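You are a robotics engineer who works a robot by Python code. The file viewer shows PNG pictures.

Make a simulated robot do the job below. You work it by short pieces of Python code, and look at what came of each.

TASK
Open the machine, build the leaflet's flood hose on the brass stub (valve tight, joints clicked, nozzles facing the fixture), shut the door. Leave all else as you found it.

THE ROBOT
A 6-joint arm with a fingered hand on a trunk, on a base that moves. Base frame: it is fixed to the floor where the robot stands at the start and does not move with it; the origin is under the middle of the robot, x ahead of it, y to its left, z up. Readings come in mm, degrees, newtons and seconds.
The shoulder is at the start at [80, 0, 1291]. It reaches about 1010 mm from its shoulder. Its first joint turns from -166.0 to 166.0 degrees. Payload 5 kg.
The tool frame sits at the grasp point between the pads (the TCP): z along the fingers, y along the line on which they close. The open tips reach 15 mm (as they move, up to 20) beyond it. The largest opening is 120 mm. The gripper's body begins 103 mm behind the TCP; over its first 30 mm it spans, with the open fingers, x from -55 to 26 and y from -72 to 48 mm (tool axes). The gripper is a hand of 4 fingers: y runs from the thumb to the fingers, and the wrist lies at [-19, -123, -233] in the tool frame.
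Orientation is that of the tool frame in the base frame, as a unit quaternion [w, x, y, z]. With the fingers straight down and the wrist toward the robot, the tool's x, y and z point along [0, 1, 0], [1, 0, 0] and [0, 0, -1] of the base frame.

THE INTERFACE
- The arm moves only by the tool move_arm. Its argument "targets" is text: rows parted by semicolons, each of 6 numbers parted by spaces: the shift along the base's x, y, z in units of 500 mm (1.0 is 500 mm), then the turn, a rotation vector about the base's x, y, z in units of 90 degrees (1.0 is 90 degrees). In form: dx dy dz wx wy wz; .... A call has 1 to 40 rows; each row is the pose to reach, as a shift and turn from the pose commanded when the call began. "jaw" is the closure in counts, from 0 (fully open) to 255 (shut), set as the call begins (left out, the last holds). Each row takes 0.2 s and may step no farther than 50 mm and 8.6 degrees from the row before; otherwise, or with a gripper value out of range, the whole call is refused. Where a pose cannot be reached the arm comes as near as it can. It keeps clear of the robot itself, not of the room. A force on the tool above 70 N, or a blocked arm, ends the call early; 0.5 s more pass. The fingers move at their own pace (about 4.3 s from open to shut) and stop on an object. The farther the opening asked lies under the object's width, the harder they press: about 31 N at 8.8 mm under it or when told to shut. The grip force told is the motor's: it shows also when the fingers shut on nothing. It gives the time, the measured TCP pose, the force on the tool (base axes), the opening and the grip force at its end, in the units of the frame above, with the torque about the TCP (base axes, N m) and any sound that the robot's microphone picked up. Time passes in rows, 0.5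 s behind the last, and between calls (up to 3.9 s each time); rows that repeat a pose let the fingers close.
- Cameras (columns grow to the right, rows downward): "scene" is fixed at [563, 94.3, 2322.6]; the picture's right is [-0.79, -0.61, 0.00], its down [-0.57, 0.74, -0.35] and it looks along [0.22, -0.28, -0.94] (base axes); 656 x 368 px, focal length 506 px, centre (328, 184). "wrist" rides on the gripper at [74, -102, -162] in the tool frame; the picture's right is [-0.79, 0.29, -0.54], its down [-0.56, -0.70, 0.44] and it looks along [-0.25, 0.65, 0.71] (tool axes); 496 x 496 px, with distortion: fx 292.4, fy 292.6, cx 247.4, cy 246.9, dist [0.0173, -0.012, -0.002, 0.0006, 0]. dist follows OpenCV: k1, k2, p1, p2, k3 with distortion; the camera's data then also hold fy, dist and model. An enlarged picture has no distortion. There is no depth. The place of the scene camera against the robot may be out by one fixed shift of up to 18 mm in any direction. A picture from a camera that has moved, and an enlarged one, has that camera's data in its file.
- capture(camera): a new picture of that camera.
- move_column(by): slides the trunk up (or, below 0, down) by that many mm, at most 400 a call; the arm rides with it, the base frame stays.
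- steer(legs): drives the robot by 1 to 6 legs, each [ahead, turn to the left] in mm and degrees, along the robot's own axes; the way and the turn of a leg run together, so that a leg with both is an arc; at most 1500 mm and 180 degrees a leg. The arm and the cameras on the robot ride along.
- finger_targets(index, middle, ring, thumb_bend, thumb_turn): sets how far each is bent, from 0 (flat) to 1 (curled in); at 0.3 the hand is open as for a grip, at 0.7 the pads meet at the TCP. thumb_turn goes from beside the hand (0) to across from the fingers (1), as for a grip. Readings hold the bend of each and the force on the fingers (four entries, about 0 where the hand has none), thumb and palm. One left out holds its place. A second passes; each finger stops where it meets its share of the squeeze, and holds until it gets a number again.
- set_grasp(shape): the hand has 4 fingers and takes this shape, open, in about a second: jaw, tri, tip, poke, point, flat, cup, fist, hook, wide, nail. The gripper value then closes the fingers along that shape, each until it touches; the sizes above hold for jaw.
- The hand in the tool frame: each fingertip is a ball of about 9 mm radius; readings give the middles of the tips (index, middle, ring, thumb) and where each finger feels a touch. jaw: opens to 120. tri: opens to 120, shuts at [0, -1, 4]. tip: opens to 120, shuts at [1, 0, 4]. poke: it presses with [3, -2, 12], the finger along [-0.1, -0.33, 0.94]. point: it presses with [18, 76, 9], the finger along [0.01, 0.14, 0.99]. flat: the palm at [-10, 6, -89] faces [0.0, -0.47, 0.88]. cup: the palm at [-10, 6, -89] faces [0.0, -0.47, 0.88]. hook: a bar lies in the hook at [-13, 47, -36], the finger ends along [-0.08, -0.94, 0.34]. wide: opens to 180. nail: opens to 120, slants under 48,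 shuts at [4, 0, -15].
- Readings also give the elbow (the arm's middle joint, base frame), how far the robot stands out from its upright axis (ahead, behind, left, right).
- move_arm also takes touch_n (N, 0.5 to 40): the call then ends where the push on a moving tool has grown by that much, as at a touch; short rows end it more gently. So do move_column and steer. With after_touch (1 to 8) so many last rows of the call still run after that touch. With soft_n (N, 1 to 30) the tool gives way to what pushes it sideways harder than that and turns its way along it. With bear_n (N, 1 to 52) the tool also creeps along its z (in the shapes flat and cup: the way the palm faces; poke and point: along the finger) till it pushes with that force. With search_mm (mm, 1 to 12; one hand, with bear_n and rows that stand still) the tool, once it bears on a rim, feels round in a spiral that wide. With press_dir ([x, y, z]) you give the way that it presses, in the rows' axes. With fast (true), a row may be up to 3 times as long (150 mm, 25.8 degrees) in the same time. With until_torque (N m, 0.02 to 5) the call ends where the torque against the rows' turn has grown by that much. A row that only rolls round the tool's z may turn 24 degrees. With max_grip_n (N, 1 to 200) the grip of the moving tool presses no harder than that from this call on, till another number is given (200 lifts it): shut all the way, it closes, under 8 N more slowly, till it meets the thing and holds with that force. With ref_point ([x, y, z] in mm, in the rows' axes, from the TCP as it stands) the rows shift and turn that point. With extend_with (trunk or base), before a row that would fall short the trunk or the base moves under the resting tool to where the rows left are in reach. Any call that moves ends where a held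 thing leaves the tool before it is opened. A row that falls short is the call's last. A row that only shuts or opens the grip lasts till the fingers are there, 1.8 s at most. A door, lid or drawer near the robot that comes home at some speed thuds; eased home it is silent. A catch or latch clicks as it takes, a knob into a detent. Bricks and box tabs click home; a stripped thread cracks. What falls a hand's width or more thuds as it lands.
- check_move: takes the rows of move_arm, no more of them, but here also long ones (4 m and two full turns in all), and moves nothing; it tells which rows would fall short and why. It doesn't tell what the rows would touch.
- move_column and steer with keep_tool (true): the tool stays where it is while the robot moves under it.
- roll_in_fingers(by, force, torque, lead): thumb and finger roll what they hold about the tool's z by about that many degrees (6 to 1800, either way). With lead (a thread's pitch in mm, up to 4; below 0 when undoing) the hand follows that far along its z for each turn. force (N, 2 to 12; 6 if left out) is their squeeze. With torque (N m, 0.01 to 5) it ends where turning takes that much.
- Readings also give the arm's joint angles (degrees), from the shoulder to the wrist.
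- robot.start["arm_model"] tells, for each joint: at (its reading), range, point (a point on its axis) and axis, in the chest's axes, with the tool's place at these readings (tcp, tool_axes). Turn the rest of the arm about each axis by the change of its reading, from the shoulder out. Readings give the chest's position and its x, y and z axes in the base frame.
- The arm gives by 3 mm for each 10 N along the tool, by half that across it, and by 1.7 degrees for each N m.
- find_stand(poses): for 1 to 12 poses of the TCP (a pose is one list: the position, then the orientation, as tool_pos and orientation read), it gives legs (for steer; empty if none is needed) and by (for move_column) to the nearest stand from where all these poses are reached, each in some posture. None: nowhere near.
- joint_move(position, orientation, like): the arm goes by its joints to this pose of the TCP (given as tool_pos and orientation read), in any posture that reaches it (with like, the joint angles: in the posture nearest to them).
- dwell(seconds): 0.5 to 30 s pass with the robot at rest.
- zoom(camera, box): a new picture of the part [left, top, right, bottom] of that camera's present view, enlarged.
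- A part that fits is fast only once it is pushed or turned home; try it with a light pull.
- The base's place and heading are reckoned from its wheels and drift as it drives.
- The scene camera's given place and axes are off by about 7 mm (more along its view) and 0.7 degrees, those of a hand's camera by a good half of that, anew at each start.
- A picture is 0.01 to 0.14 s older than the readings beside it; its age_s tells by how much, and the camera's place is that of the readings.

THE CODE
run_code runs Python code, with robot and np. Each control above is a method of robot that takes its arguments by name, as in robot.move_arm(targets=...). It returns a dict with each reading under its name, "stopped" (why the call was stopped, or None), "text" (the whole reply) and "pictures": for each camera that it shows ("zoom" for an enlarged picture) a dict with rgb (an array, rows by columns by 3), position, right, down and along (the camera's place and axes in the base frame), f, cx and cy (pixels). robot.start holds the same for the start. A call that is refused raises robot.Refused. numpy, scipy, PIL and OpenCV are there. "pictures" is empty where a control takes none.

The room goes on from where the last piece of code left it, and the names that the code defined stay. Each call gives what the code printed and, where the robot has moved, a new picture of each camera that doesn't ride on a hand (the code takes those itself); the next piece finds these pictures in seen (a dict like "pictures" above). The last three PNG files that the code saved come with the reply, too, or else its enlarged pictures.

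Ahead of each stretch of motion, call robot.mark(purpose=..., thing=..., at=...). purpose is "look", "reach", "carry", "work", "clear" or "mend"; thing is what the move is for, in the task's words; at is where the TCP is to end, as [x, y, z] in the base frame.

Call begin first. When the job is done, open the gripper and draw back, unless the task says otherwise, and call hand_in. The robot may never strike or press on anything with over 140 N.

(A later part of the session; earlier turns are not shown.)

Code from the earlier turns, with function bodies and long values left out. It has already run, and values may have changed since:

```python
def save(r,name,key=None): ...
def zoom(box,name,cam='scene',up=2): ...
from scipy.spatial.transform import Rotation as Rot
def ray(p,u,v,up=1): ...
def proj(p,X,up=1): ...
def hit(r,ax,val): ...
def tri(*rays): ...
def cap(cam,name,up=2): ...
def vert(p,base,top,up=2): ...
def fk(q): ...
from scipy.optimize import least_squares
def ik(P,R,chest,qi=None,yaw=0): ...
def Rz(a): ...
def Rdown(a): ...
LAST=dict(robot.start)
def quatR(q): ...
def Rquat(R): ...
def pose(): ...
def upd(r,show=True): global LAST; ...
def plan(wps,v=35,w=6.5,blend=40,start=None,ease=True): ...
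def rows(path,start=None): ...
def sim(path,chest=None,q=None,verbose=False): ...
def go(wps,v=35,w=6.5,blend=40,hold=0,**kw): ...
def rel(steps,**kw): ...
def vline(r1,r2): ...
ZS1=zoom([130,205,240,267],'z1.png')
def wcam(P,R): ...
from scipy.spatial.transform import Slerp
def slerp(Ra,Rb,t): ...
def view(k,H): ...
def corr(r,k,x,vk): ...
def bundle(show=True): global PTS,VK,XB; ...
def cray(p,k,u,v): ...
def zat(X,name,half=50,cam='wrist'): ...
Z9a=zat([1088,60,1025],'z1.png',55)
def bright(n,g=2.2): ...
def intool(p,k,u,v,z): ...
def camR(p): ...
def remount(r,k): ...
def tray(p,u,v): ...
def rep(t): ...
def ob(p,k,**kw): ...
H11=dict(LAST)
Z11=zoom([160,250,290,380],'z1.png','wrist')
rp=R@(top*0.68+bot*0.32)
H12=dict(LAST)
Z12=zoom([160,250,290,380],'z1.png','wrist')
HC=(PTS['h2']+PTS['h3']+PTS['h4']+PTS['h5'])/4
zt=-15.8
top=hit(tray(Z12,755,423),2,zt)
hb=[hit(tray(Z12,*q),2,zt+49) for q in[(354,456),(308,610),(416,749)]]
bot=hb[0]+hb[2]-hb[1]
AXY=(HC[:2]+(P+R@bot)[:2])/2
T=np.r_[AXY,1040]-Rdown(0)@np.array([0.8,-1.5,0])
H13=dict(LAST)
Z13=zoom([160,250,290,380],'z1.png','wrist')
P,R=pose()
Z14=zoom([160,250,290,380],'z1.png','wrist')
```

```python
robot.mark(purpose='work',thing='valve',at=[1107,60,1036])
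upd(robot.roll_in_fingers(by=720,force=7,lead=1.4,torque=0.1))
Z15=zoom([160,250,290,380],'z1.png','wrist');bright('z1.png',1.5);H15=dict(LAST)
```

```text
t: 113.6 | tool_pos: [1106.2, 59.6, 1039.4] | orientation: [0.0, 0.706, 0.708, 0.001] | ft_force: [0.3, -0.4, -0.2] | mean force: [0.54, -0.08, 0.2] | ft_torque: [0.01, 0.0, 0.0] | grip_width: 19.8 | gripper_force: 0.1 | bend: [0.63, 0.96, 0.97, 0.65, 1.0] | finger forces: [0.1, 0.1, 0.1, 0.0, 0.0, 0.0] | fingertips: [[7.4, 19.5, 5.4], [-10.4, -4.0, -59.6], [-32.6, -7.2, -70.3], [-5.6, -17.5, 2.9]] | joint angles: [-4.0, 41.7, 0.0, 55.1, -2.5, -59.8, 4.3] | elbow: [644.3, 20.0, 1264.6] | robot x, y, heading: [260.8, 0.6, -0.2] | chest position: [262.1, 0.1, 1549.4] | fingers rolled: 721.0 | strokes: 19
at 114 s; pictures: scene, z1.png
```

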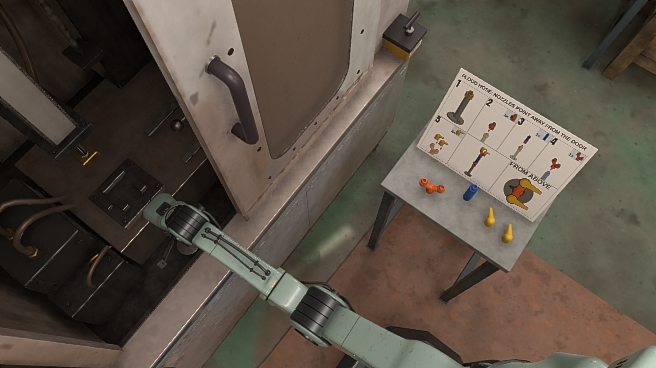

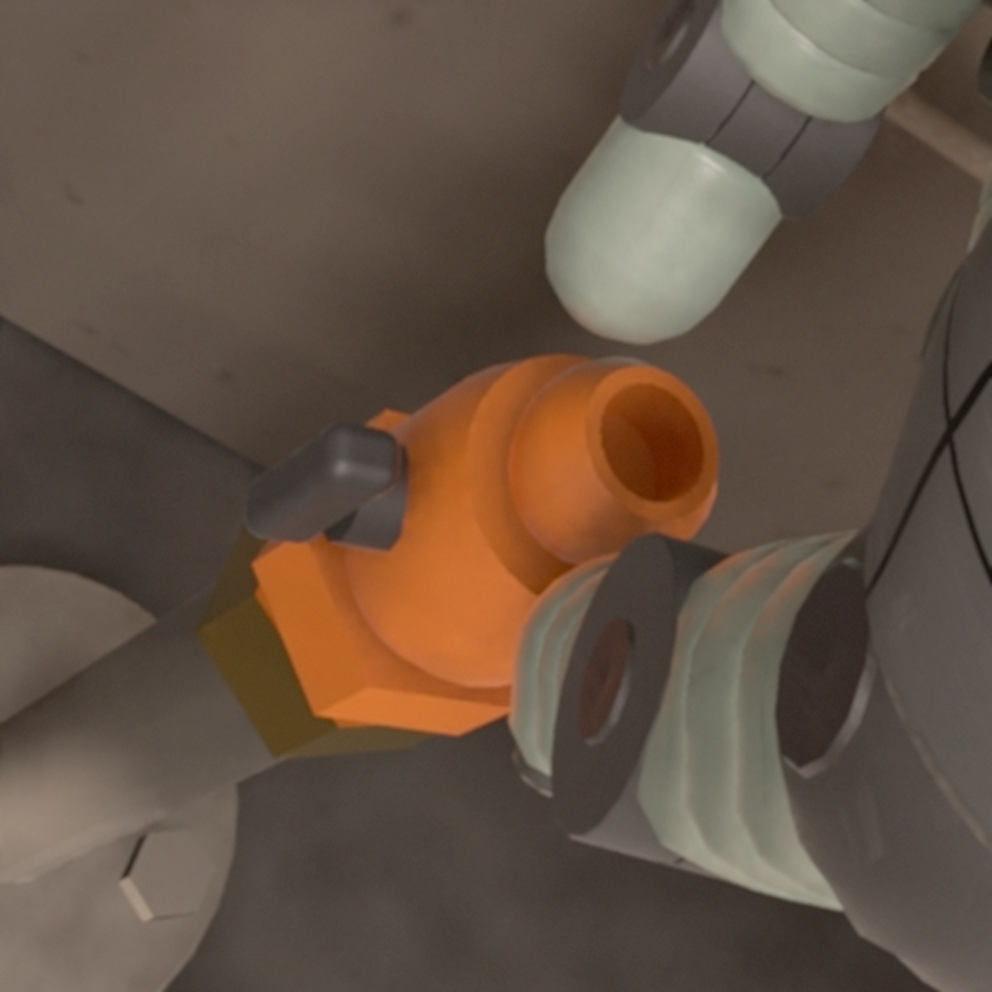

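```python
def gap(p,top,hc,hn):
    P,R=pose()
    o,d=tray(p,*hc);Hh=hit((P+R@o,R@d),2,HC[2]);c0=Hh-(PTS[hn]-HC)*[1,1,0]
    o,d=tray(p,*top);T,e=tri((c0,np.array([0,0,1.])),(P+R@o,R@d));return T[2]-HC[2],e
print(gap(Z13,(670,440),(331,736),'h1'),gap(Z14,(662,436),(328,731),'h1'),gap(Z15,(652,443),(337,727),'h1'))
robot.mark(purpose='work',thing='valve',at=[1107,60,1035])
rel([(0.5,0.5,-2.5)])
upd(robot.roll_in_fingers(by=400,force=9,lead=2.0,torque=0.1))
Z16=zoom([160,250,290,380],'z1.png','wrist');bright('z1.png',1.5);H16=dict(LAST)
```

```text
(np.float64(54.91464461650048), [0.12, 0.12]) (np.float64(54.237296069817376), [0.09, 0.09]) (np.float64(51.319094935269504), [0.08, 0.07])
t: 114.2 | tool_pos: [1107.5, 61.8, 1035.6] | orientation: [0.0, 0.706, 0.708, 0.001] | ft_force: [-1.0, 0.3, -0.1] | ft_torque: [0.0, 0.0, 0.0] | grip_width: 23.1 | gripper_force: 0.1 | bend: [0.62, 0.93, 0.95, 0.62, 1.0] | finger forces: [0.1, 0.0, 0.1, 0.1, 0.1, 0.0] | fingertips: [[1.3, 20.1, 4.8], [-11.0, -4.8, -55.8], [-32.5, -8.9, -65.2], [-0.8, -20.8, 2.4]] | joint angles: [-4.1, 41.9, 0.0, 54.3, -2.5, -59.2, 4.3] | elbow: [643.3, 18.5, 1268.7] | joints allow a turn about the tool's z of: [50.0, -40.0] | robot x, y, heading: [260.8, 0.6, -0.2] | chest position: [262.5, 0.1, 1549.4]
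t: 146.7 | tool_pos: [1107.1, 61.4, 1036.1] | orientation: [0.0, 0.706, 0.708, 0.001] | ft_force: [0.3, 0.1, 0.4] | mean force: [1.51, 0.5, 0.28] | ft_torque: [-0.02, 0.02, -0.01] | grip_width: 17.3 | gripper_force: 0.1 | bend: [0.64, 0.95, 0.98, 0.66, 1.0] | finger forces: [0.1, 0.1, 0.0, 0.0, 0.0, 0.0] | fingertips: [[8.4, 17.9, 5.1], [-10.9, -4.0, -59.5], [-32.8, -6.0, -71.0], [-7.2, -17.9, 3.7]] | joint angles: [-4.0, 41.9, 0.0, 54.4, -2.5, -59.3, 4.3] | elbow: [640.1, 16.8, 1268.2] | robot x, y, heading: [260.8, 0.6, -0.2] | chest position: [262.3, 0.1, 1549.4] | fingers rolled: 402.0 | strokes: 15
at 147 s; pictures: scene, z1.png
```

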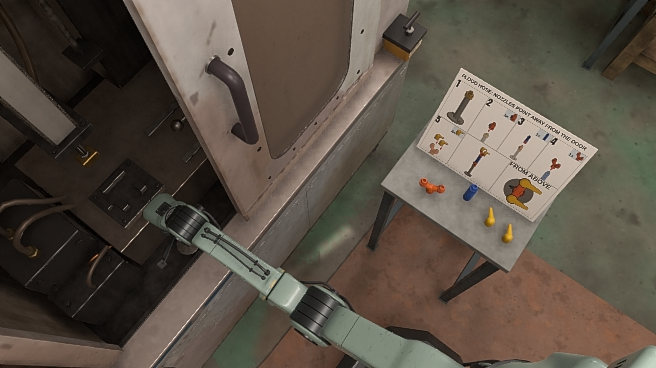

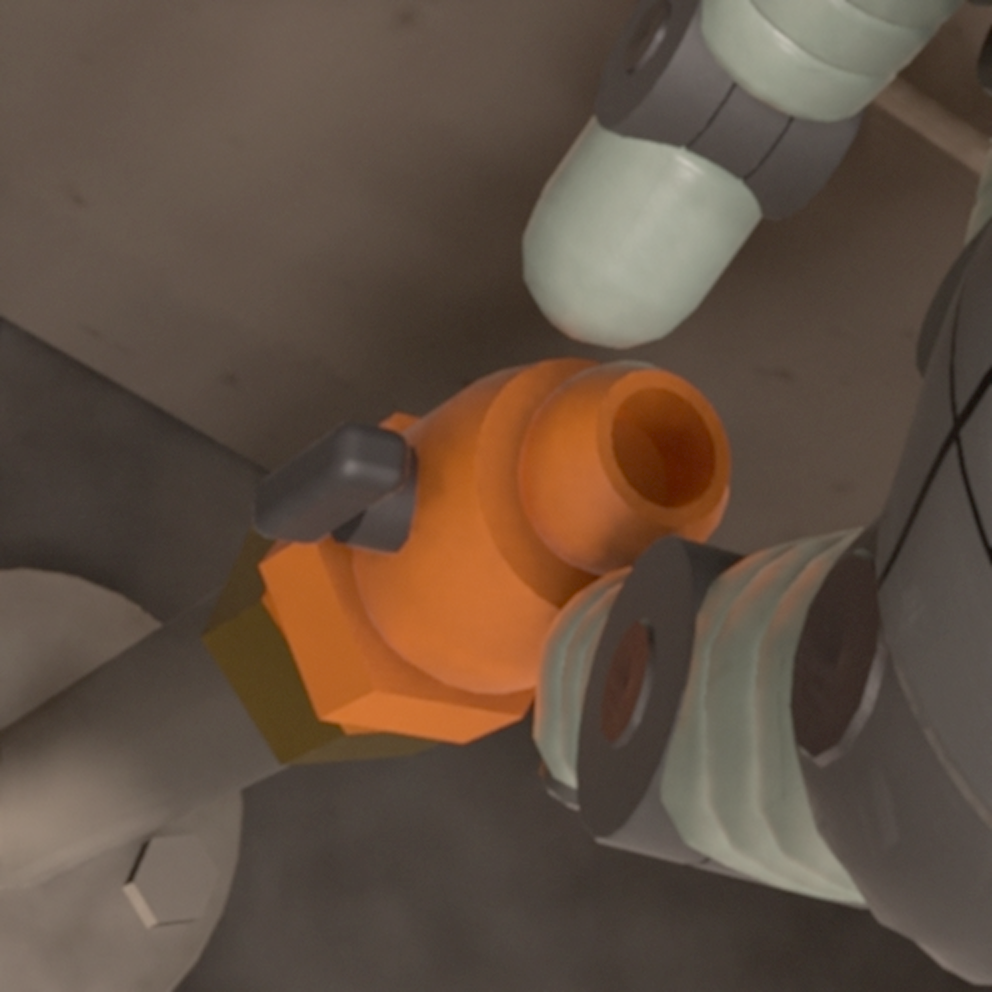

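```python
print(gap(Z16,(663,448),(343,732),'h1'))
robot.mark(purpose='work',thing='valve',at=[1108,61,1015])
T=np.r_[AXY,1015]-Rdown(30)@np.array([0.8,-1.5,0])
P,R=pose()
go([((T[0],T[1],1035),Rdown(24)),(T,Rdown(30))],v=10,w=6,blend=8,jaw=165)
H17=dict(LAST);view(17,H17)
Z17=zoom([160,250,290,380],'z1.png','wrist');bright('z1.png',1.5)
rel([(0,0,0)],jaw=255,max_grip_n=200)
Z18=zoom([160,250,290,380],'z2.png','wrist');bright('z2.png',1.5)
```

```text
(np.float64(50.836039729195136), [0.2, 0.2])
t: 148.7 | tool_pos: [1110.1, 61.1, 1015.6] | orientation: [0.003, 0.503, 0.864, -0.001] | ft_force: [0.1, 0.2, 0.5] | ft_torque: [0.0, 0.01, 0.01] | grip_width: 40.9 | gripper_force: 0.0 | bend: [0.55, 0.93, 0.95, 0.57, 1.0] | finger forces: [0.0, 0.0, 0.0, 0.0, 0.1, 0.0] | fingertips: [[0.0, 29.6, 4.7], [-10.4, -4.1, -54.4], [-32.9, -8.2, -65.2], [-0.5, -31.2, 3.1]] | joint angles: [1.0, 49.1, 0.0, 37.0, 21.9, -55.1, -38.6] | elbow: [675.4, -10.6, 1307.3] | joints allow a turn about the tool's z of: [80.0, -10.0] | robot x, y, heading: [260.8, 0.6, -0.2] | chest position: [262.4, -0.0, 1549.4]
t: 151.0 | tool_pos: [1108.8, 61.2, 1016.9] | orientation: [0.002, 0.501, 0.866, -0.001] | ft_force: [0.0, -2.3, 1.3] | mean force: [-0.01, -0.35, 0.32] | ft_torque: [-0.02, -0.01, -0.14] | grip_width: 17.7 | gripper_force: 30.8 | bend: [0.64, 1.0, 1.0, 0.62, 1.0] | finger forces: [29.1, 0.0, 0.1, 0.0, 30.5, 0.0] | fingertips: [[1.8, 16.4, 5.1], [-10.9, -4.1, -69.0], [-32.8, -5.7, -76.7], [0.0, -20.9, 3.1]] | touch: [[1.2, 12.4, 5.0], -, -, [-0.1, -14.6, 4.1]] | joint angles: [1.0, 49.1, 0.0, 37.0, 22.1, -55.1, -38.9] | elbow: [675.4, -10.6, 1307.3] | joints allow a turn about the tool's z of: [80.0, -10.0] | robot x, y, heading: [260.8, 0.6, -0.2] | chest position: [261.2, -3.0, 1547.8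]
at 151 s; pictures: scene, z1.png, z2.png
```

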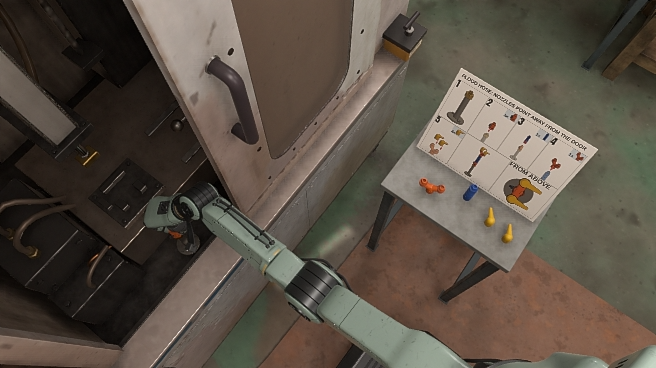

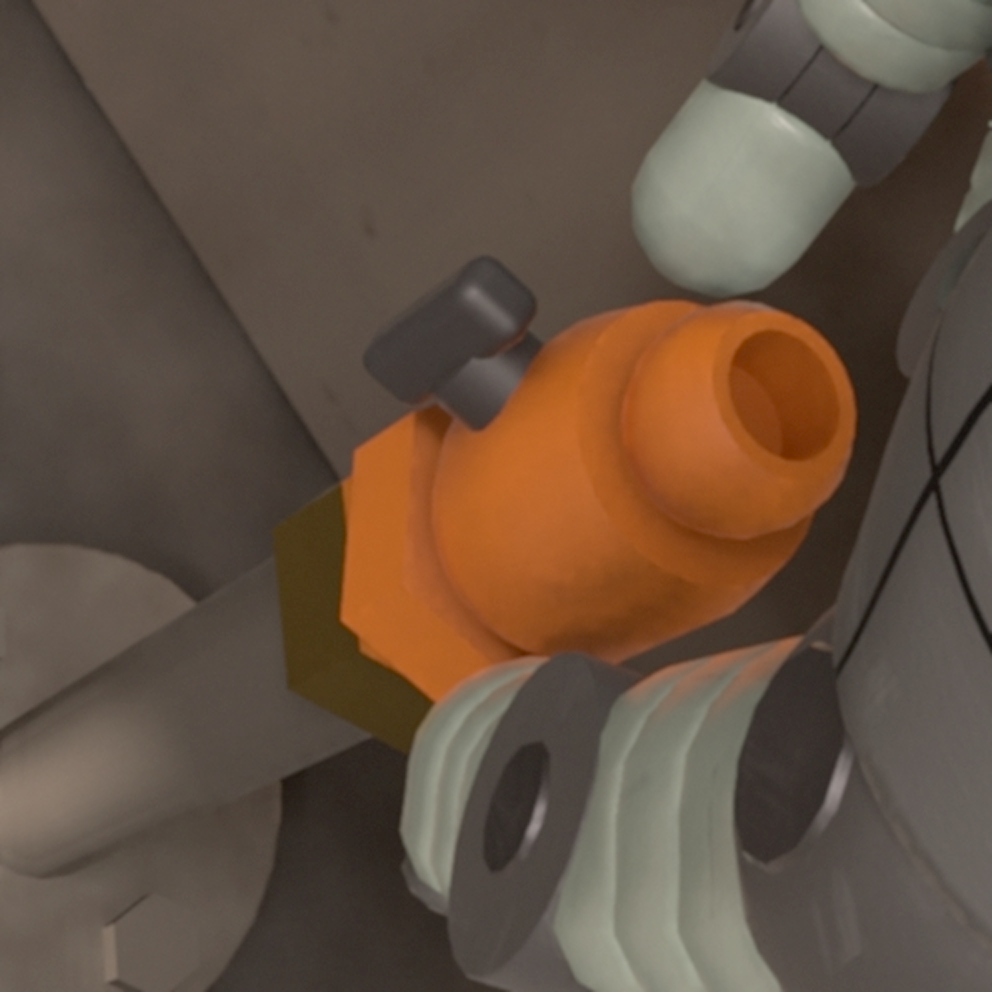

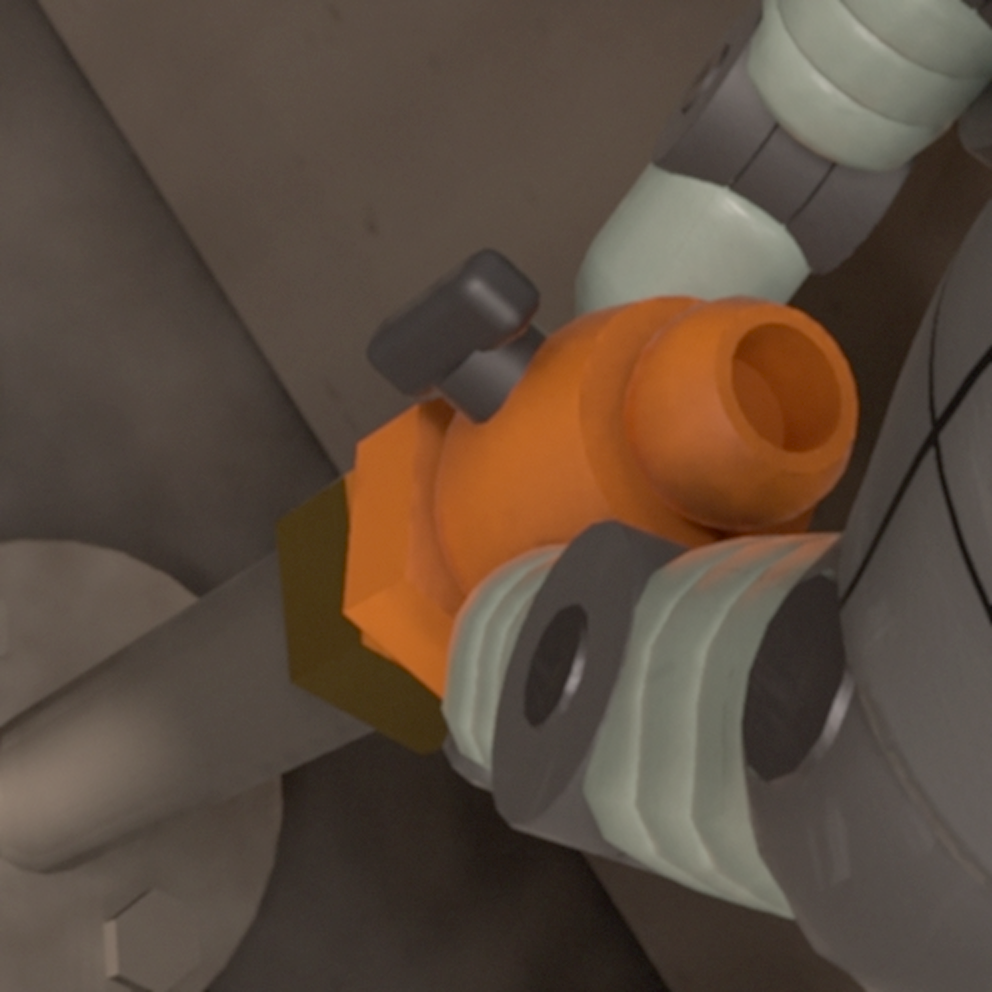

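```python
P,R=pose();rp=R@np.array([0.9,-2.0,0])
robot.mark(purpose='work',thing='valve',at=[1108,61,1016])
rel([(0,0,0,0,0,-a) for a in np.arange(3,61,3)],until_torque=0.45,ref_point=[float(x) for x in rp])
Z19=zoom([160,250,290,380],'z2.png','wrist');bright('z2.png',1.5);H19=dict(LAST)
def yaw(): R=pose()[1];return np.degrees(np.arctan2(R[1,1],R[0,1]))
print(yaw())
```

```text
t: 154.9 | tool_pos: [1109.1, 62.2, 1015.9] | orientation: [0.0, 0.746, 0.666, 0.004] | ft_force: [1.1, 0.3, 1.1] | ft_torque: [0.05, -0.03, 0.47] | grip_width: 16.5 | gripper_force: 31.3 | bend: [0.65, 1.0, 1.0, 0.63, 1.0] | finger forces: [34.6, 0.1, 0.0, 0.0, 33.5, 0.0] | fingertips: [[3.0, 17.0, 5.0], [-11.4, -2.7, -68.9], [-33.2, -5.0, -77.4], [-3.9, -19.6, 2.7]] | touch: [[2.0, 11.7, 4.4], -, -, [-2.5, -14.5, 2.8]] | joint angles: [-5.3, 42.3, 0.0, 50.0, -8.1, -55.9, 14.0] | elbow: [642.9, 25.5, 1268.3] | joints allow a turn about the tool's z of: [40.0, -40.0] | robot x, y, heading: [260.8, 0.6, -0.2] | chest position: [262.7, -1.8, 1547.5] | stopped in row 14: the torque grew by the amount asked; the commanded pose is now the measured one
-6.486416753828511
at 155 s; pictures: scene, z2.png
```

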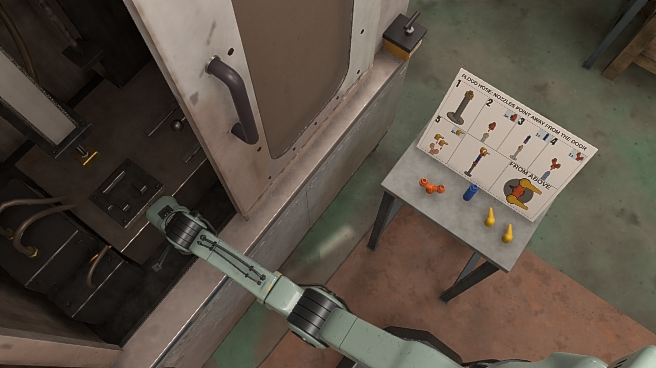

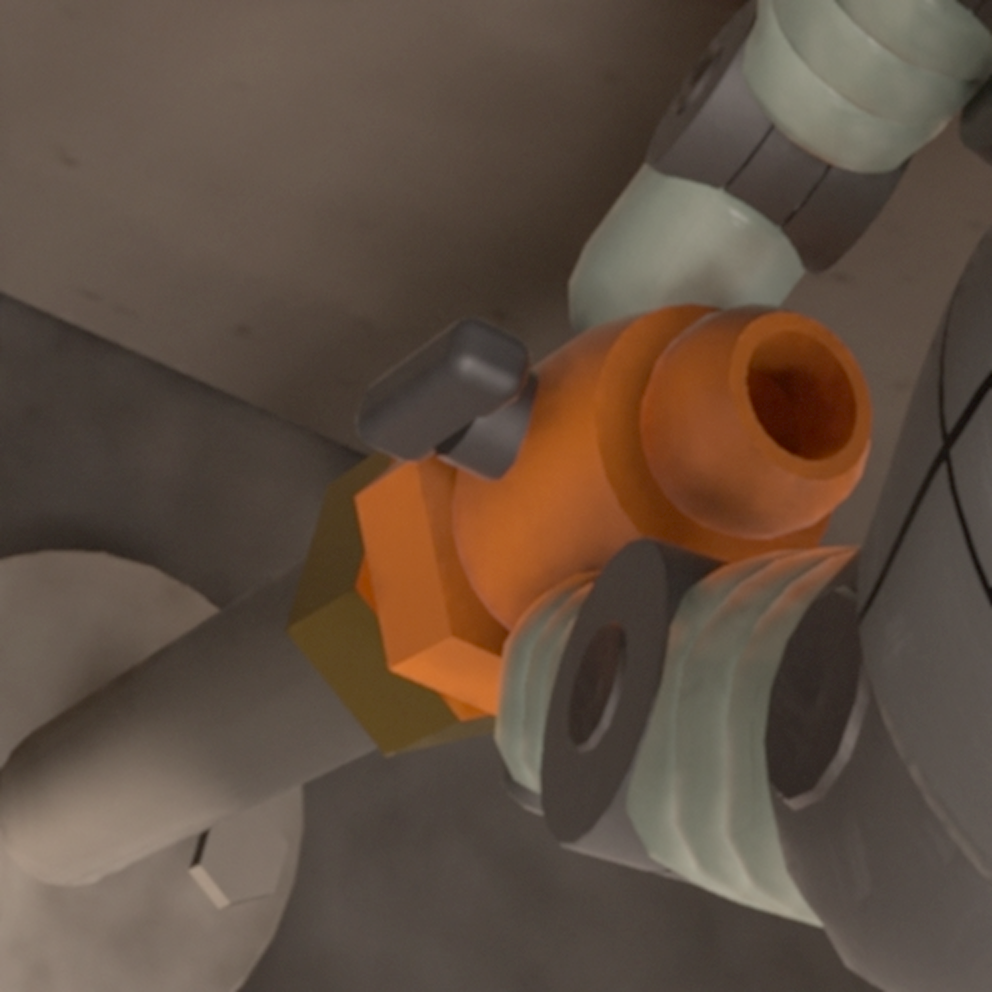

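```python
def vpose(p,H,hc,hn,corners,top):
    P,R=np.array(H['tool_pos']),quatR(H['orientation'])
    wr=lambda q:(P+R@tray(p,*q)[0],R@tray(p,*q)[1])
    c0=hit(wr(hc),2,HC[2])-(PTS[hn]-HC)*[1,1,0]
    for dz in (0,1,2):
        a,b=[hit(wr(q),2,HC[2]+dz)-c0 for q in corners];e=b-a
        print(dz,'r',np.linalg.norm(a[:2]).round(2),np.linalg.norm(b[:2]).round(2),'side',np.linalg.norm(e).round(2),'az',np.degrees(np.arctan2(e[1],e[0])).round(1)%360-120)
    print('top',tri((c0,np.array([0,0,1.])),wr(top))[0][2]-HC[2])
vpose(Z17,H17,(360,652),'h1',[(354,451),(340,620)],(784,394))
vpose(Z19,H19,(461,721),'h1',[(355,498),(390,669)],(802,396))
Z19b=zoom([190,290,273,373],'z2.png','wrist');bright('z2.png',1.5)
```

```text
0 r 15.82 15.54 side 16.04 az 108.9
1 r 16.01 16.1 side 15.95 az 108.9
2 r 16.22 16.65 side 15.87 az 108.9
top 50.7017696032367
0 r 15.82 15.47 side 15.96 az 90.30000000000001
1 r 16.17 16.02 side 15.87 az 90.30000000000001
2 r 16.53 16.57 side 15.79 az 90.30000000000001
top 50.69529037555549
at 155 s; pictures: z2.png
```

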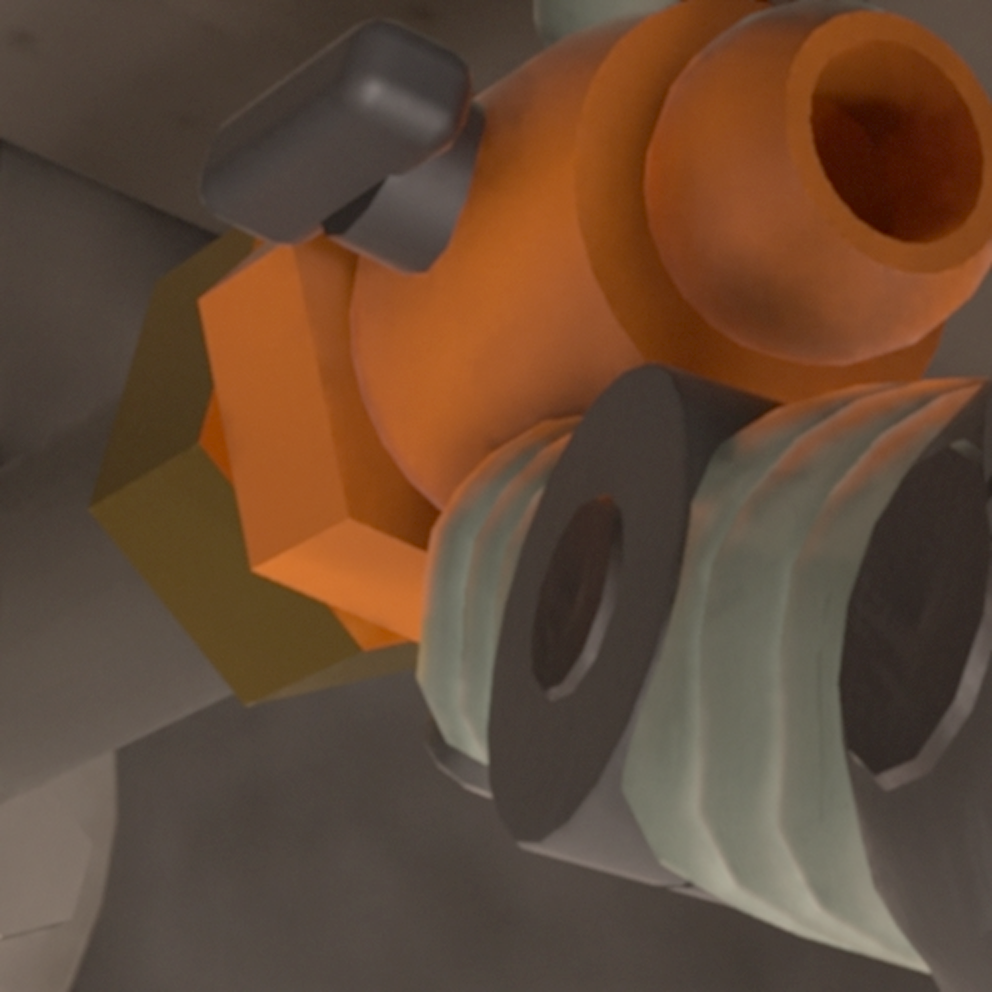

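```python
robot.mark(purpose='clear',thing='valve',at=[1108,61,1075])
rel([(0,0,0)],jaw=155)
P,R=pose()
go([((P[0],P[1],1068),Rdown(-6))],v=22,blend=20)
H20=dict(LAST);view(20,H20)
Z20=zoom([140,255,270,385],'z1.png','wrist');bright('z1.png',1.5)
robot.mark(purpose='reach',thing='blue hose',at=[537,-574,920])
OFF=np.array([0.9,-2.0,0])
G=np.r_[PTS['hose'][:2],920]-Rdown(-75)@OFF;print(G)
wps=[((960,45,1100),Rdown(-8)),((800,-90,1095),Rdown(-25)),((560,-545,1015),Rdown(-72)),(G+[0,0,55],Rdown(-75)),(G,Rdown(-75))]
path=plan(wps[:4],v=40,blend=40)[:-2]
path+=plan(wps[3:],v=18,blend=18,start=path[-1])[1:]
sim(path,verbose=True)
```

```text
t: 156.6 | tool_pos: [1109.1, 62.1, 1015.8] | orientation: [-0.001, 0.751, 0.66, 0.004] | ft_force: [-0.1, 0.0, -0.4] | mean force: [0.11, 0.09, 0.33] | ft_torque: [-0.02, -0.02, -0.01] | grip_width: 49.4 | gripper_force: 0.1 | bend: [0.53, 0.93, 0.95, 0.53, 1.0] | finger forces: [0.0, 0.0, 0.1, 0.1, 0.1, 0.0] | fingertips: [[-0.2, 33.1, 5.4], [-11.4, -5.4, -56.8], [-33.3, -8.8, -65.9], [0.2, -33.6, 2.4]] | joint angles: [-5.4, 42.3, 0.0, 50.0, -8.7, -56.1, 15.1] | elbow: [642.9, 25.5, 1268.3] | joints allow a turn about the tool's z of: [40.0, -40.0] | robot x, y, heading: [260.8, 0.6, -0.2] | chest position: [262.7, -1.7, 1547.5]
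t: 158.1 | tool_pos: [1108.2, 60.9, 1067.9] | orientation: [0.002, 0.742, 0.67, 0.001] | ft_force: [0.3, -1.5, 0.0] | ft_torque: [-0.01, -0.01, 0.0] | grip_width: 48.8 | gripper_force: 0.2 | bend: [0.54, 0.93, 0.95, 0.54, 1.0] | finger forces: [0.2, 0.1, 0.0, 0.1, 0.0, 0.0] | fingertips: [[-0.2, 33.1, 5.4], [-12.1, -5.1, -55.5], [-32.6, -7.6, -65.2], [-0.3, -32.4, 2.5]] | joint angles: [-5.2, 42.3, 0.0, 58.8, -7.2, -64.6, 11.7] | elbow: [643.9, 23.5, 1270.7] | joints allow a turn about the tool's z of: [50.0, -50.0] | robot x, y, heading: [260.8, 0.6, -0.2] | chest position: [262.8, -1.8, 1547.5]
[ 536.97 -576.83  920.  ]
[1098.   60. 1070.] [ -5.  40.   0.  63.  -7. -67.  12.] 0.0 elb [ 635.   24. 1260.] wr [ 973.   54. 1303.]
[1071.   57. 1076.] [ -5.  36.   0.  72.  -7. -72.  11.] 0.0 elb [ 612.   22. 1238.] wr [ 946.   52. 1309.]
[1033.   53. 1084.] [ -5.  31.   0.  83.  -7. -78.  11.] 0.0 elb [ 583.   20. 1214.] wr [ 908.   49. 1317.]
[ 995.   49. 1092.] [ -5.  26.   0.  93.  -8. -82.  11.] 0.0 elb [ 555.   17. 1195.] wr [ 870.   45. 1325.]
[ 959.   38. 1098.] [ -5.  22.   0. 101.  -8. -86.  11.] 0.0 elb [ 528.   13. 1181.] wr [ 835.   38. 1331.]
[ 927.   18. 1099.] [ -3.  18.   0. 107.  -9. -89.  12.] 0.0 elb [ 503.    7. 1168.] wr [ 803.   23. 1332.]
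[ 898.   -8. 1098.] [ -1.  14.   0. 113.  -9. -91.  12.] 0.0 elb [ 478.    0. 1159.] wr [ 774.    5. 1331.]
[ 868.  -33. 1097.] [  2.  10.   0. 118. -10. -92.  13.] 0.0 elb [ 453.   -5. 1151.] wr [ 745.  -14. 1330.]
[ 838.  -58. 1096.] [  5.   7.   0. 122. -10. -93.  13.] 0.0 elb [ 429.   -9. 1145.] wr [ 716.  -32. 1329.]
[ 810.  -85. 1094.] [  8.   4.   0. 126. -10. -94.  12.] 0.0 elb [ 406.  -11. 1141.] wr [ 690.  -52. 1327.]
[ 787. -116. 1090.] [ 13.   1.   0. 128.  -9. -93.  11.] 0.0 elb [ 388.  -12. 1138.] wr [ 669.  -76. 1323.]
[ 769. -150. 1085.] [ 18.  -0.   0. 129.  -8. -92.  10.] 0.0 elb [ 377.  -13. 1137.] wr [ 653. -103. 1318.]
[ 750. -184. 1078.] [ 23.  -1.   0. 129.  -7. -91.   9.] 0.0 elb [ 369.  -13. 1137.] wr [ 638. -130. 1311.]
[ 732. -218. 1072.] [ 29.  -2.   0. 128.  -6. -89.   7.] 0.0 elb [ 364.  -13. 1136.] wr [ 624. -157. 1305.]
[ 714. -252. 1066.] [ 34.  -2.   0. 127.  -4. -88.   6.] 0.0 elb [ 362.  -15. 1136.] wr [ 610. -185. 1299.]
[ 696. -287. 1060.] [ 40.  -2.   0. 126.  -3. -87.   5.] 0.0 elb [ 363.  -18. 1136.] wr [ 596. -213. 1293.]
[ 678. -321. 1054.] [ 45.  -1.   0. 124.  -2. -86.   3.] 0.0 elb [ 365.  -24. 1137.] wr [ 583. -241. 1287.]
[ 660. -355. 1048.] [ 50.   0.   0. 121.  -2. -84.   2.] 0.0 elb [ 369.  -33. 1138.] wr [ 570. -270. 1281.]
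[ 642. -389. 1042.] [ 54.   2.   0. 118.  -1. -83.   2.] 0.0 elb [ 373.  -44. 1139.] wr [ 557. -298. 1275.]
[ 624. -424. 1036.] [ 58.   4.   0. 115.  -1. -82.   1.] 0.0 elb [ 378.  -58. 1141.] wr [ 545. -328. 1269.]
[ 606. -458. 1030.] [ 62.   6.   0. 111.  -1. -80.   1.] 0.0 elb [ 382.  -74. 1144.] wr [ 533. -357. 1263.]
[ 588. -492. 1024.] [ 65.   9.   0. 106.  -1. -78.   1.] 0.0 elb [ 385.  -93. 1148.] wr [ 521. -387. 1257.]
[ 570. -525. 1017.] [ 68.  11.   0. 101.  -1. -76.   2.] 0.0 elb [ 387. -112. 1153.] wr [ 510. -417. 1250.]
[ 553. -554. 1000.] [ 71.  14.   0.  96.  -1. -72.   2.] 0.0 elb [ 387. -127. 1158.] wr [ 498. -442. 1233.]
[ 547. -563.  991.] [ 71.  14.   0.  93.  -1. -70.   2.] 0.0 elb [ 386. -132. 1159.] wr [ 494. -450. 1224.]
[ 541. -571.  979.] [ 72.  15.   0.  90.  -1. -68.   2.] 0.0 elb [ 386. -136. 1161.] wr [ 489. -458. 1212.]
[ 538. -576.  966.] [ 73.  15.   0.  88.  -2. -66.   2.] 0.0 elb [ 385. -138. 1161.] wr [ 487. -462. 1199.]
[ 537. -577.  950.] [ 73.  15.   0.  85.  -2. -63.   3.] 0.0 elb [ 385. -137. 1161.] wr [ 486. -463. 1183.]
[ 537. -577.  935.] [ 73.  15.   0.  83.  -2. -61.   3.] 0.0 elb [ 385. -137. 1161.] wr [ 486. -463. 1168.]
[ 537. -577.  924.] [ 73.  15.   0.  81.  -2. -59.   3.] 0.0 elb [ 385. -136. 1161.] wr [ 486. -463. 1157.]
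[ 537. -577.  920.] [ 73.  15.   0.  80.  -2. -58.   3.] 0.0 elb [ 385. -137. 1161.] wr [ 486. -463. 1153.]
n 31 maxerr 0.0 qmin [ -5.  -2.   0.  63. -10. -94.   1.] qmax [ 73.  40.   0. 129.  -1. -58.  13.]
at 158 s; pictures: scene, z1.png
```

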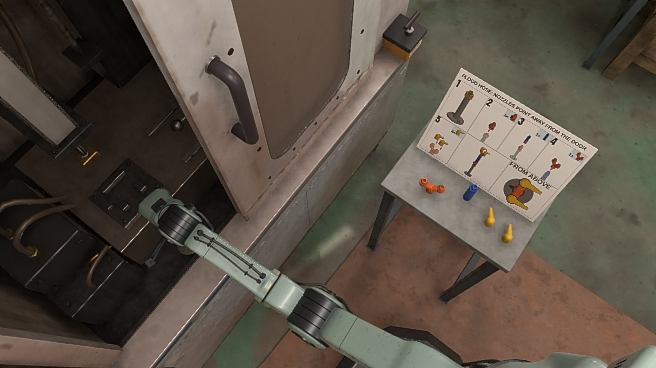

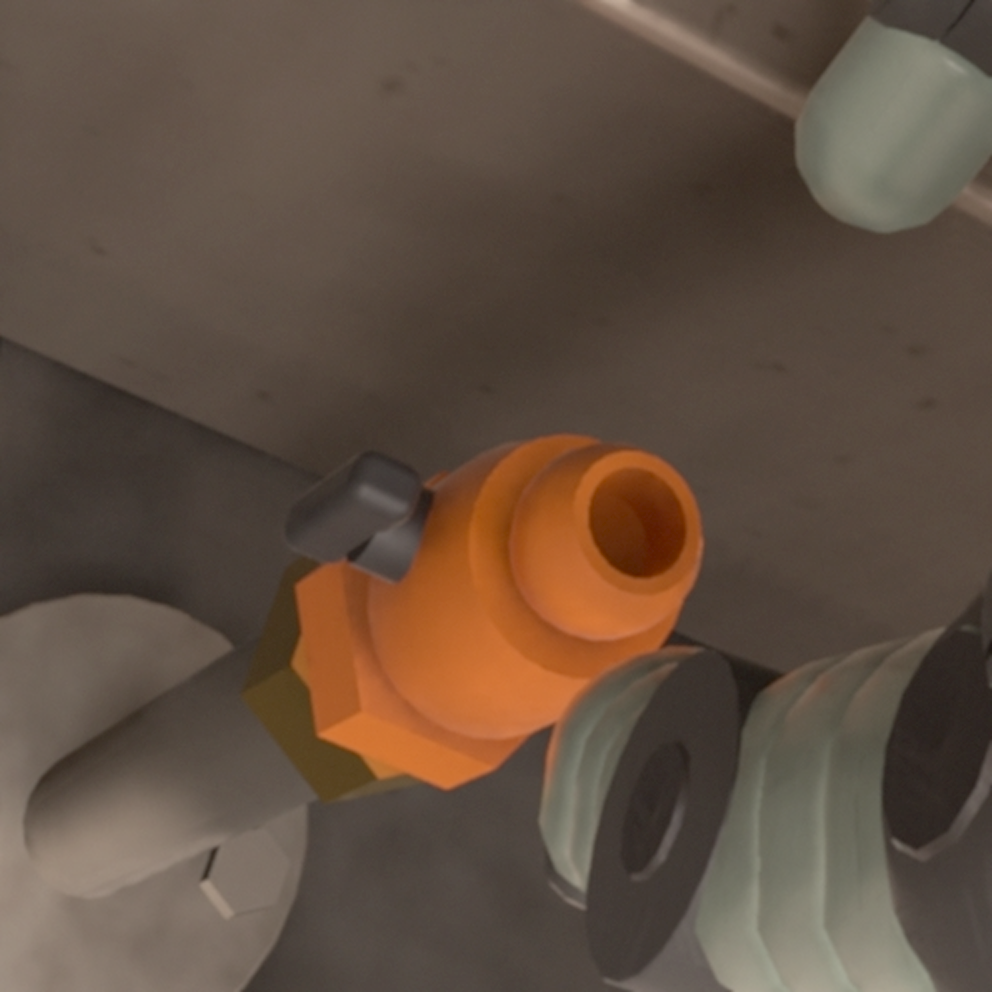

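```python
vpose(Z20,H20,(377,778),'h1',[(295,585),(319,737)],(637,522))
def plan(wps,v=35,w=6.5,blend=40,start=None,h=None):
    P0,R0=start or pose()
    Ps=[P0]+[np.array(x[0],float) for x in wps];Rs=[R0]
    for x in wps: Rs.append(Rs[-1] if x[1] is None else x[1])
    rs=Rot.from_matrix(np.array(Rs));T=[0]
    for i,x in enumerate(wps):
        T.append(T[-1]+max(np.linalg.norm(Ps[i+1]-Ps[i])/(x[2] if len(x)>2 else v),np.degrees((rs[i+1]*rs[i].inv()).magnitude())/w,1e-3))
    T=np.array(T);sl=Slerp(T,rs);Ps=np.array(Ps)
    h=min(blend/v,1.5) if h is None else h
    n=max(1,int(np.ceil(T[-1]+2*h)));out=[]
    for k in range(1,n+1):
        ts=np.clip(-h+(T[-1]+2*h)*k/n+np.linspace(-h,h,15),0,T[-1])
        out.append((np.array([np.interp(ts,T,Ps[:,j]).mean() for j in range(3)]),sl(ts).mean().as_matrix()))
    return out
wps=[((960,45,1100),Rdown(-8)),((800,-90,1095),Rdown(-25)),((565,-535,1025),Rdown(-72)),(G+[0,0,62],Rdown(-75),28),(G,Rdown(-75),17)]
sim(plan(wps,v=42))
robot.mark(purpose='reach',thing='blue hose',at=[537,-577,920])
go(wps,v=42,jaw=145)
H21=dict(LAST);view(21,H21)
Z21=zoom([160,240,300,380],'z1.png','wrist');W21=cap('wrist','w.png')
```

```text
0 r 15.7 15.44 side 16.35 az 90.69999999999999
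1 r 15.96 15.87 side 16.28 az 90.69999999999999
2 r 16.24 16.31 side 16.22 az 90.69999999999999
top 50.895715229814186
n 29 maxerr 0.0 qmin [ -5.  -2.   0.  64. -10. -94.   2.] qmax [ 73.  40.   0. 129.  -1. -58.  13.]
t: 164.2 | tool_pos: [539.0, -576.3, 920.8] | orientation: [-0.003, 0.992, 0.129, 0.0] | ft_force: [0.2, 0.4, 0.0] | ft_torque: [0.01, -0.02, -0.01] | grip_width: 52.6 | gripper_force: 0.0 | bend: [0.52, 0.93, 0.95, 0.52, 1.0] | finger forces: [0.0, 0.1, 0.0, 0.0, 0.0, 0.0] | fingertips: [[0.0, 34.6, 4.5], [-12.1, -5.1, -55.5], [-32.6, -7.6, -65.2], [0.5, -36.2, 2.6]] | joint angles: [72.2, 14.9, 0.0, 79.9, -1.8, -58.1, 3.2] | elbow: [384.5, -138.1, 1163.0] | joints allow a turn about the tool's z of: [100.0, -90.0] | robot x, y, heading: [260.8, 0.6, -0.2] | chest position: [262.6, -1.9, 1547.5]
at 164 s; pictures: scene, z1.png, w.png
```

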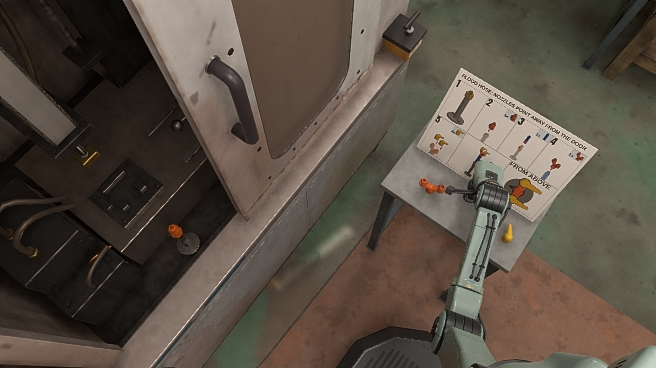

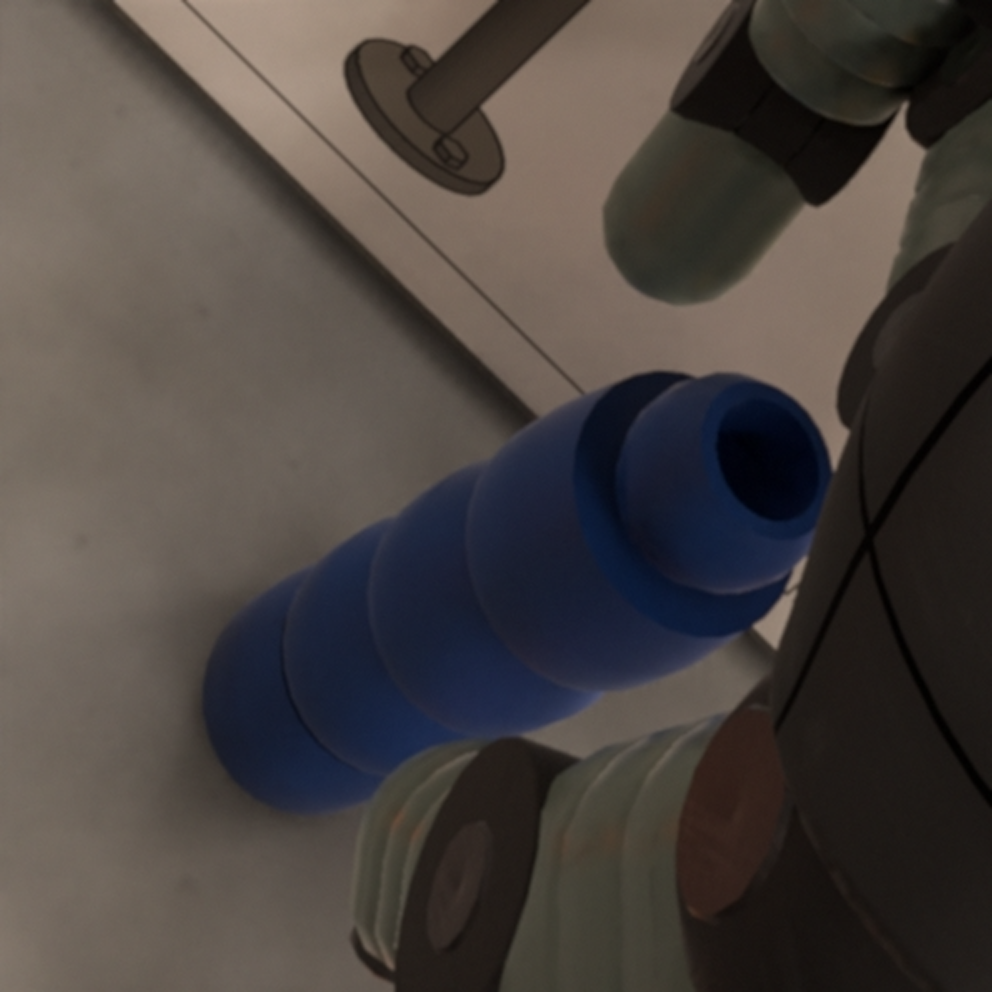

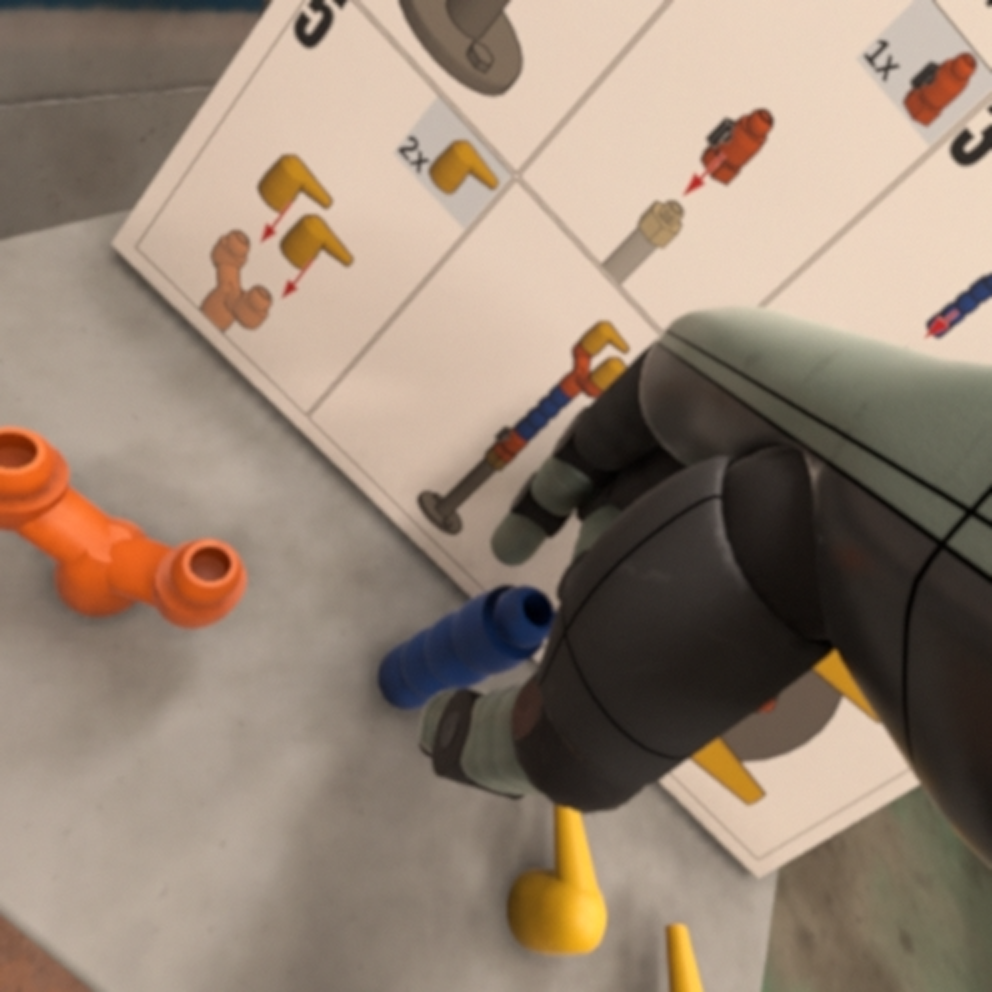

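```python
ob(Z21,21,hose=(767,459));ob(W21,21,YR=(209,564),YL=(15,451),BL=(111,243),BLi=(136,246),BR=(760,878),BRi=(758,860),t2=(677,926))
ZS4=zoom([120,195,230,257],'z2.png')
bundle(False);print(XB[:12],PTS['hose'],PTS['YL'],PTS['YR'],XB[12+6*VK.index(21):][:6])
P,R=pose();zt=(R.T@(PTS['hose']-P))[2];print(zt,hit(tray(Z21,767,459),2,zt))
def circ(pts,r=None):
    pts=np.array(pts)[:,:2]
    s=least_squares(lambda x:np.linalg.norm(pts-x[:2],axis=1)-(x[2] if r is None else r),np.r_[pts.mean(0)+[-4,5],13]);return s.x,np.abs(s.fun).max().round(2)
rim=[(203,700),(212,655),(225,768),(262,803),(300,814),(235,620)]
print(circ([hit(tray(Z21,*q),2,zt+91) for q in rim]),circ([hit(tray(Z21,*q),2,zt+91) for q in rim],13))
```

```text
[-7.87 -3.58  4.51  0.19 -0.07  0.39 -2.95  3.2   4.78 -0.44  0.29  0.07] [ 535.9  -574.42  943.43] [ 666.48 -516.08  906.43] [ 612.43 -530.37  907.15] [ 0.07 -0.27  0.12 -0.03  0.01  0.05]
-22.62097790327093 [ -2.37  -3.51 -22.62]
(array([-2.17, -3.67, 12.47]), np.float64(0.05)) (array([-2.66, -3.16, 13.  ]), np.float64(0.25))
at 164 s; pictures: z2.png
```

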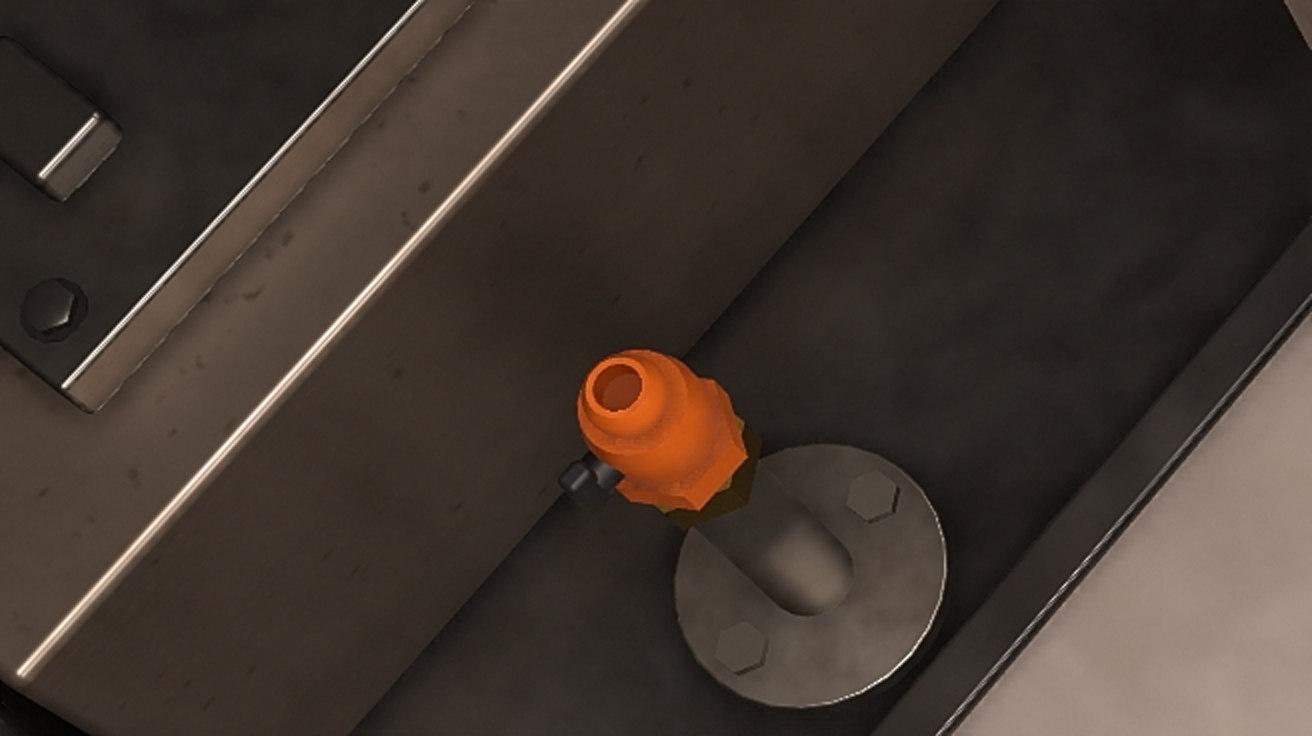

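```python
ob(ZS4,'S',VT=(617,388));ob(Z20,20,VT=(637,522),h1=(377,778),h2=(291,664));view(19,H19);ob(Z19,19,VT=(802,396),h1=(461,721));ob(Z17,17,VT=(784,394),h1=(360,652))
P,R=pose();sh=R@np.array([-3.0,-2.1,1.0])
robot.mark(purpose='reach',thing='blue hose',at=[float(x) for x in P+sh])
rel([sh*.5,sh],jaw=178)
Z22=zoom([160,240,300,380],'z1.png','wrist');bright('z1.png',1.5);H22=dict(LAST)
rel([(0,0,0)],jaw=255,max_grip_n=15)
Z23=zoom([160,240,300,380],'z2.png','wrist');bright('z2.png',1.5);H23=dict(LAST)
```

```text
t: 165.1 | tool_pos: [535.0, -574.9, 918.8] | orientation: [-0.003, 0.992, 0.129, 0.0] | ft_force: [-0.5, -0.1, 0.5] | ft_torque: [0.01, -0.02, -0.04] | grip_width: 43.1 | gripper_force: 0.1 | bend: [0.56, 0.93, 0.95, 0.55, 1.0] | finger forces: [0.1, 0.1, 0.0, 0.0, 0.0, 0.0] | fingertips: [[1.6, 28.9, 5.2], [-12.1, -5.1, -55.5], [-32.6, -7.6, -65.2], [-0.7, -30.7, 3.4]] | joint angles: [72.7, 14.6, 0.0, 79.9, -1.5, -57.8, 2.7] | elbow: [383.4, -134.7, 1159.9] | joints allow a turn about the tool's z of: [100.0, -90.0] | robot x, y, heading: [260.8, 0.6, -0.2] | chest position: [262.5, -2.2, 1547.5]
t: 166.7 | tool_pos: [535.0, -574.8, 918.8] | orientation: [-0.003, 0.992, 0.129, 0.0] | ft_force: [0.0, 0.4, -0.6] | mean force: [-0.01, -0.07, 0.28] | ft_torque: [-0.04, 0.04, 0.03] | grip_width: 23.1 | gripper_force: 15.0 | bend: [0.63, 0.96, 0.98, 0.62, 1.0] | finger forces: [14.0, 0.0, 0.0, 0.1, 13.9, 0.1] | fingertips: [[1.9, 18.9, 5.1], [-10.4, -3.6, -61.9], [-33.9, -7.9, -71.2], [0.3, -19.7, 3.6]] | touch: [[1.6, 13.2, 4.0], -, -, [-0.1, -12.0, 3.2]] | joint angles: [72.7, 14.6, 0.0, 79.9, -1.5, -57.8, 2.7] | elbow: [383.4, -134.7, 1159.9] | joints allow a turn about the tool's z of: [100.0, -90.0] | robot x, y, heading: [260.8, 0.6, -0.2] | chest position: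 [262.6, -2.1, 1547.5]
at 167 s; pictures: scene, z1.png, z2.png
```

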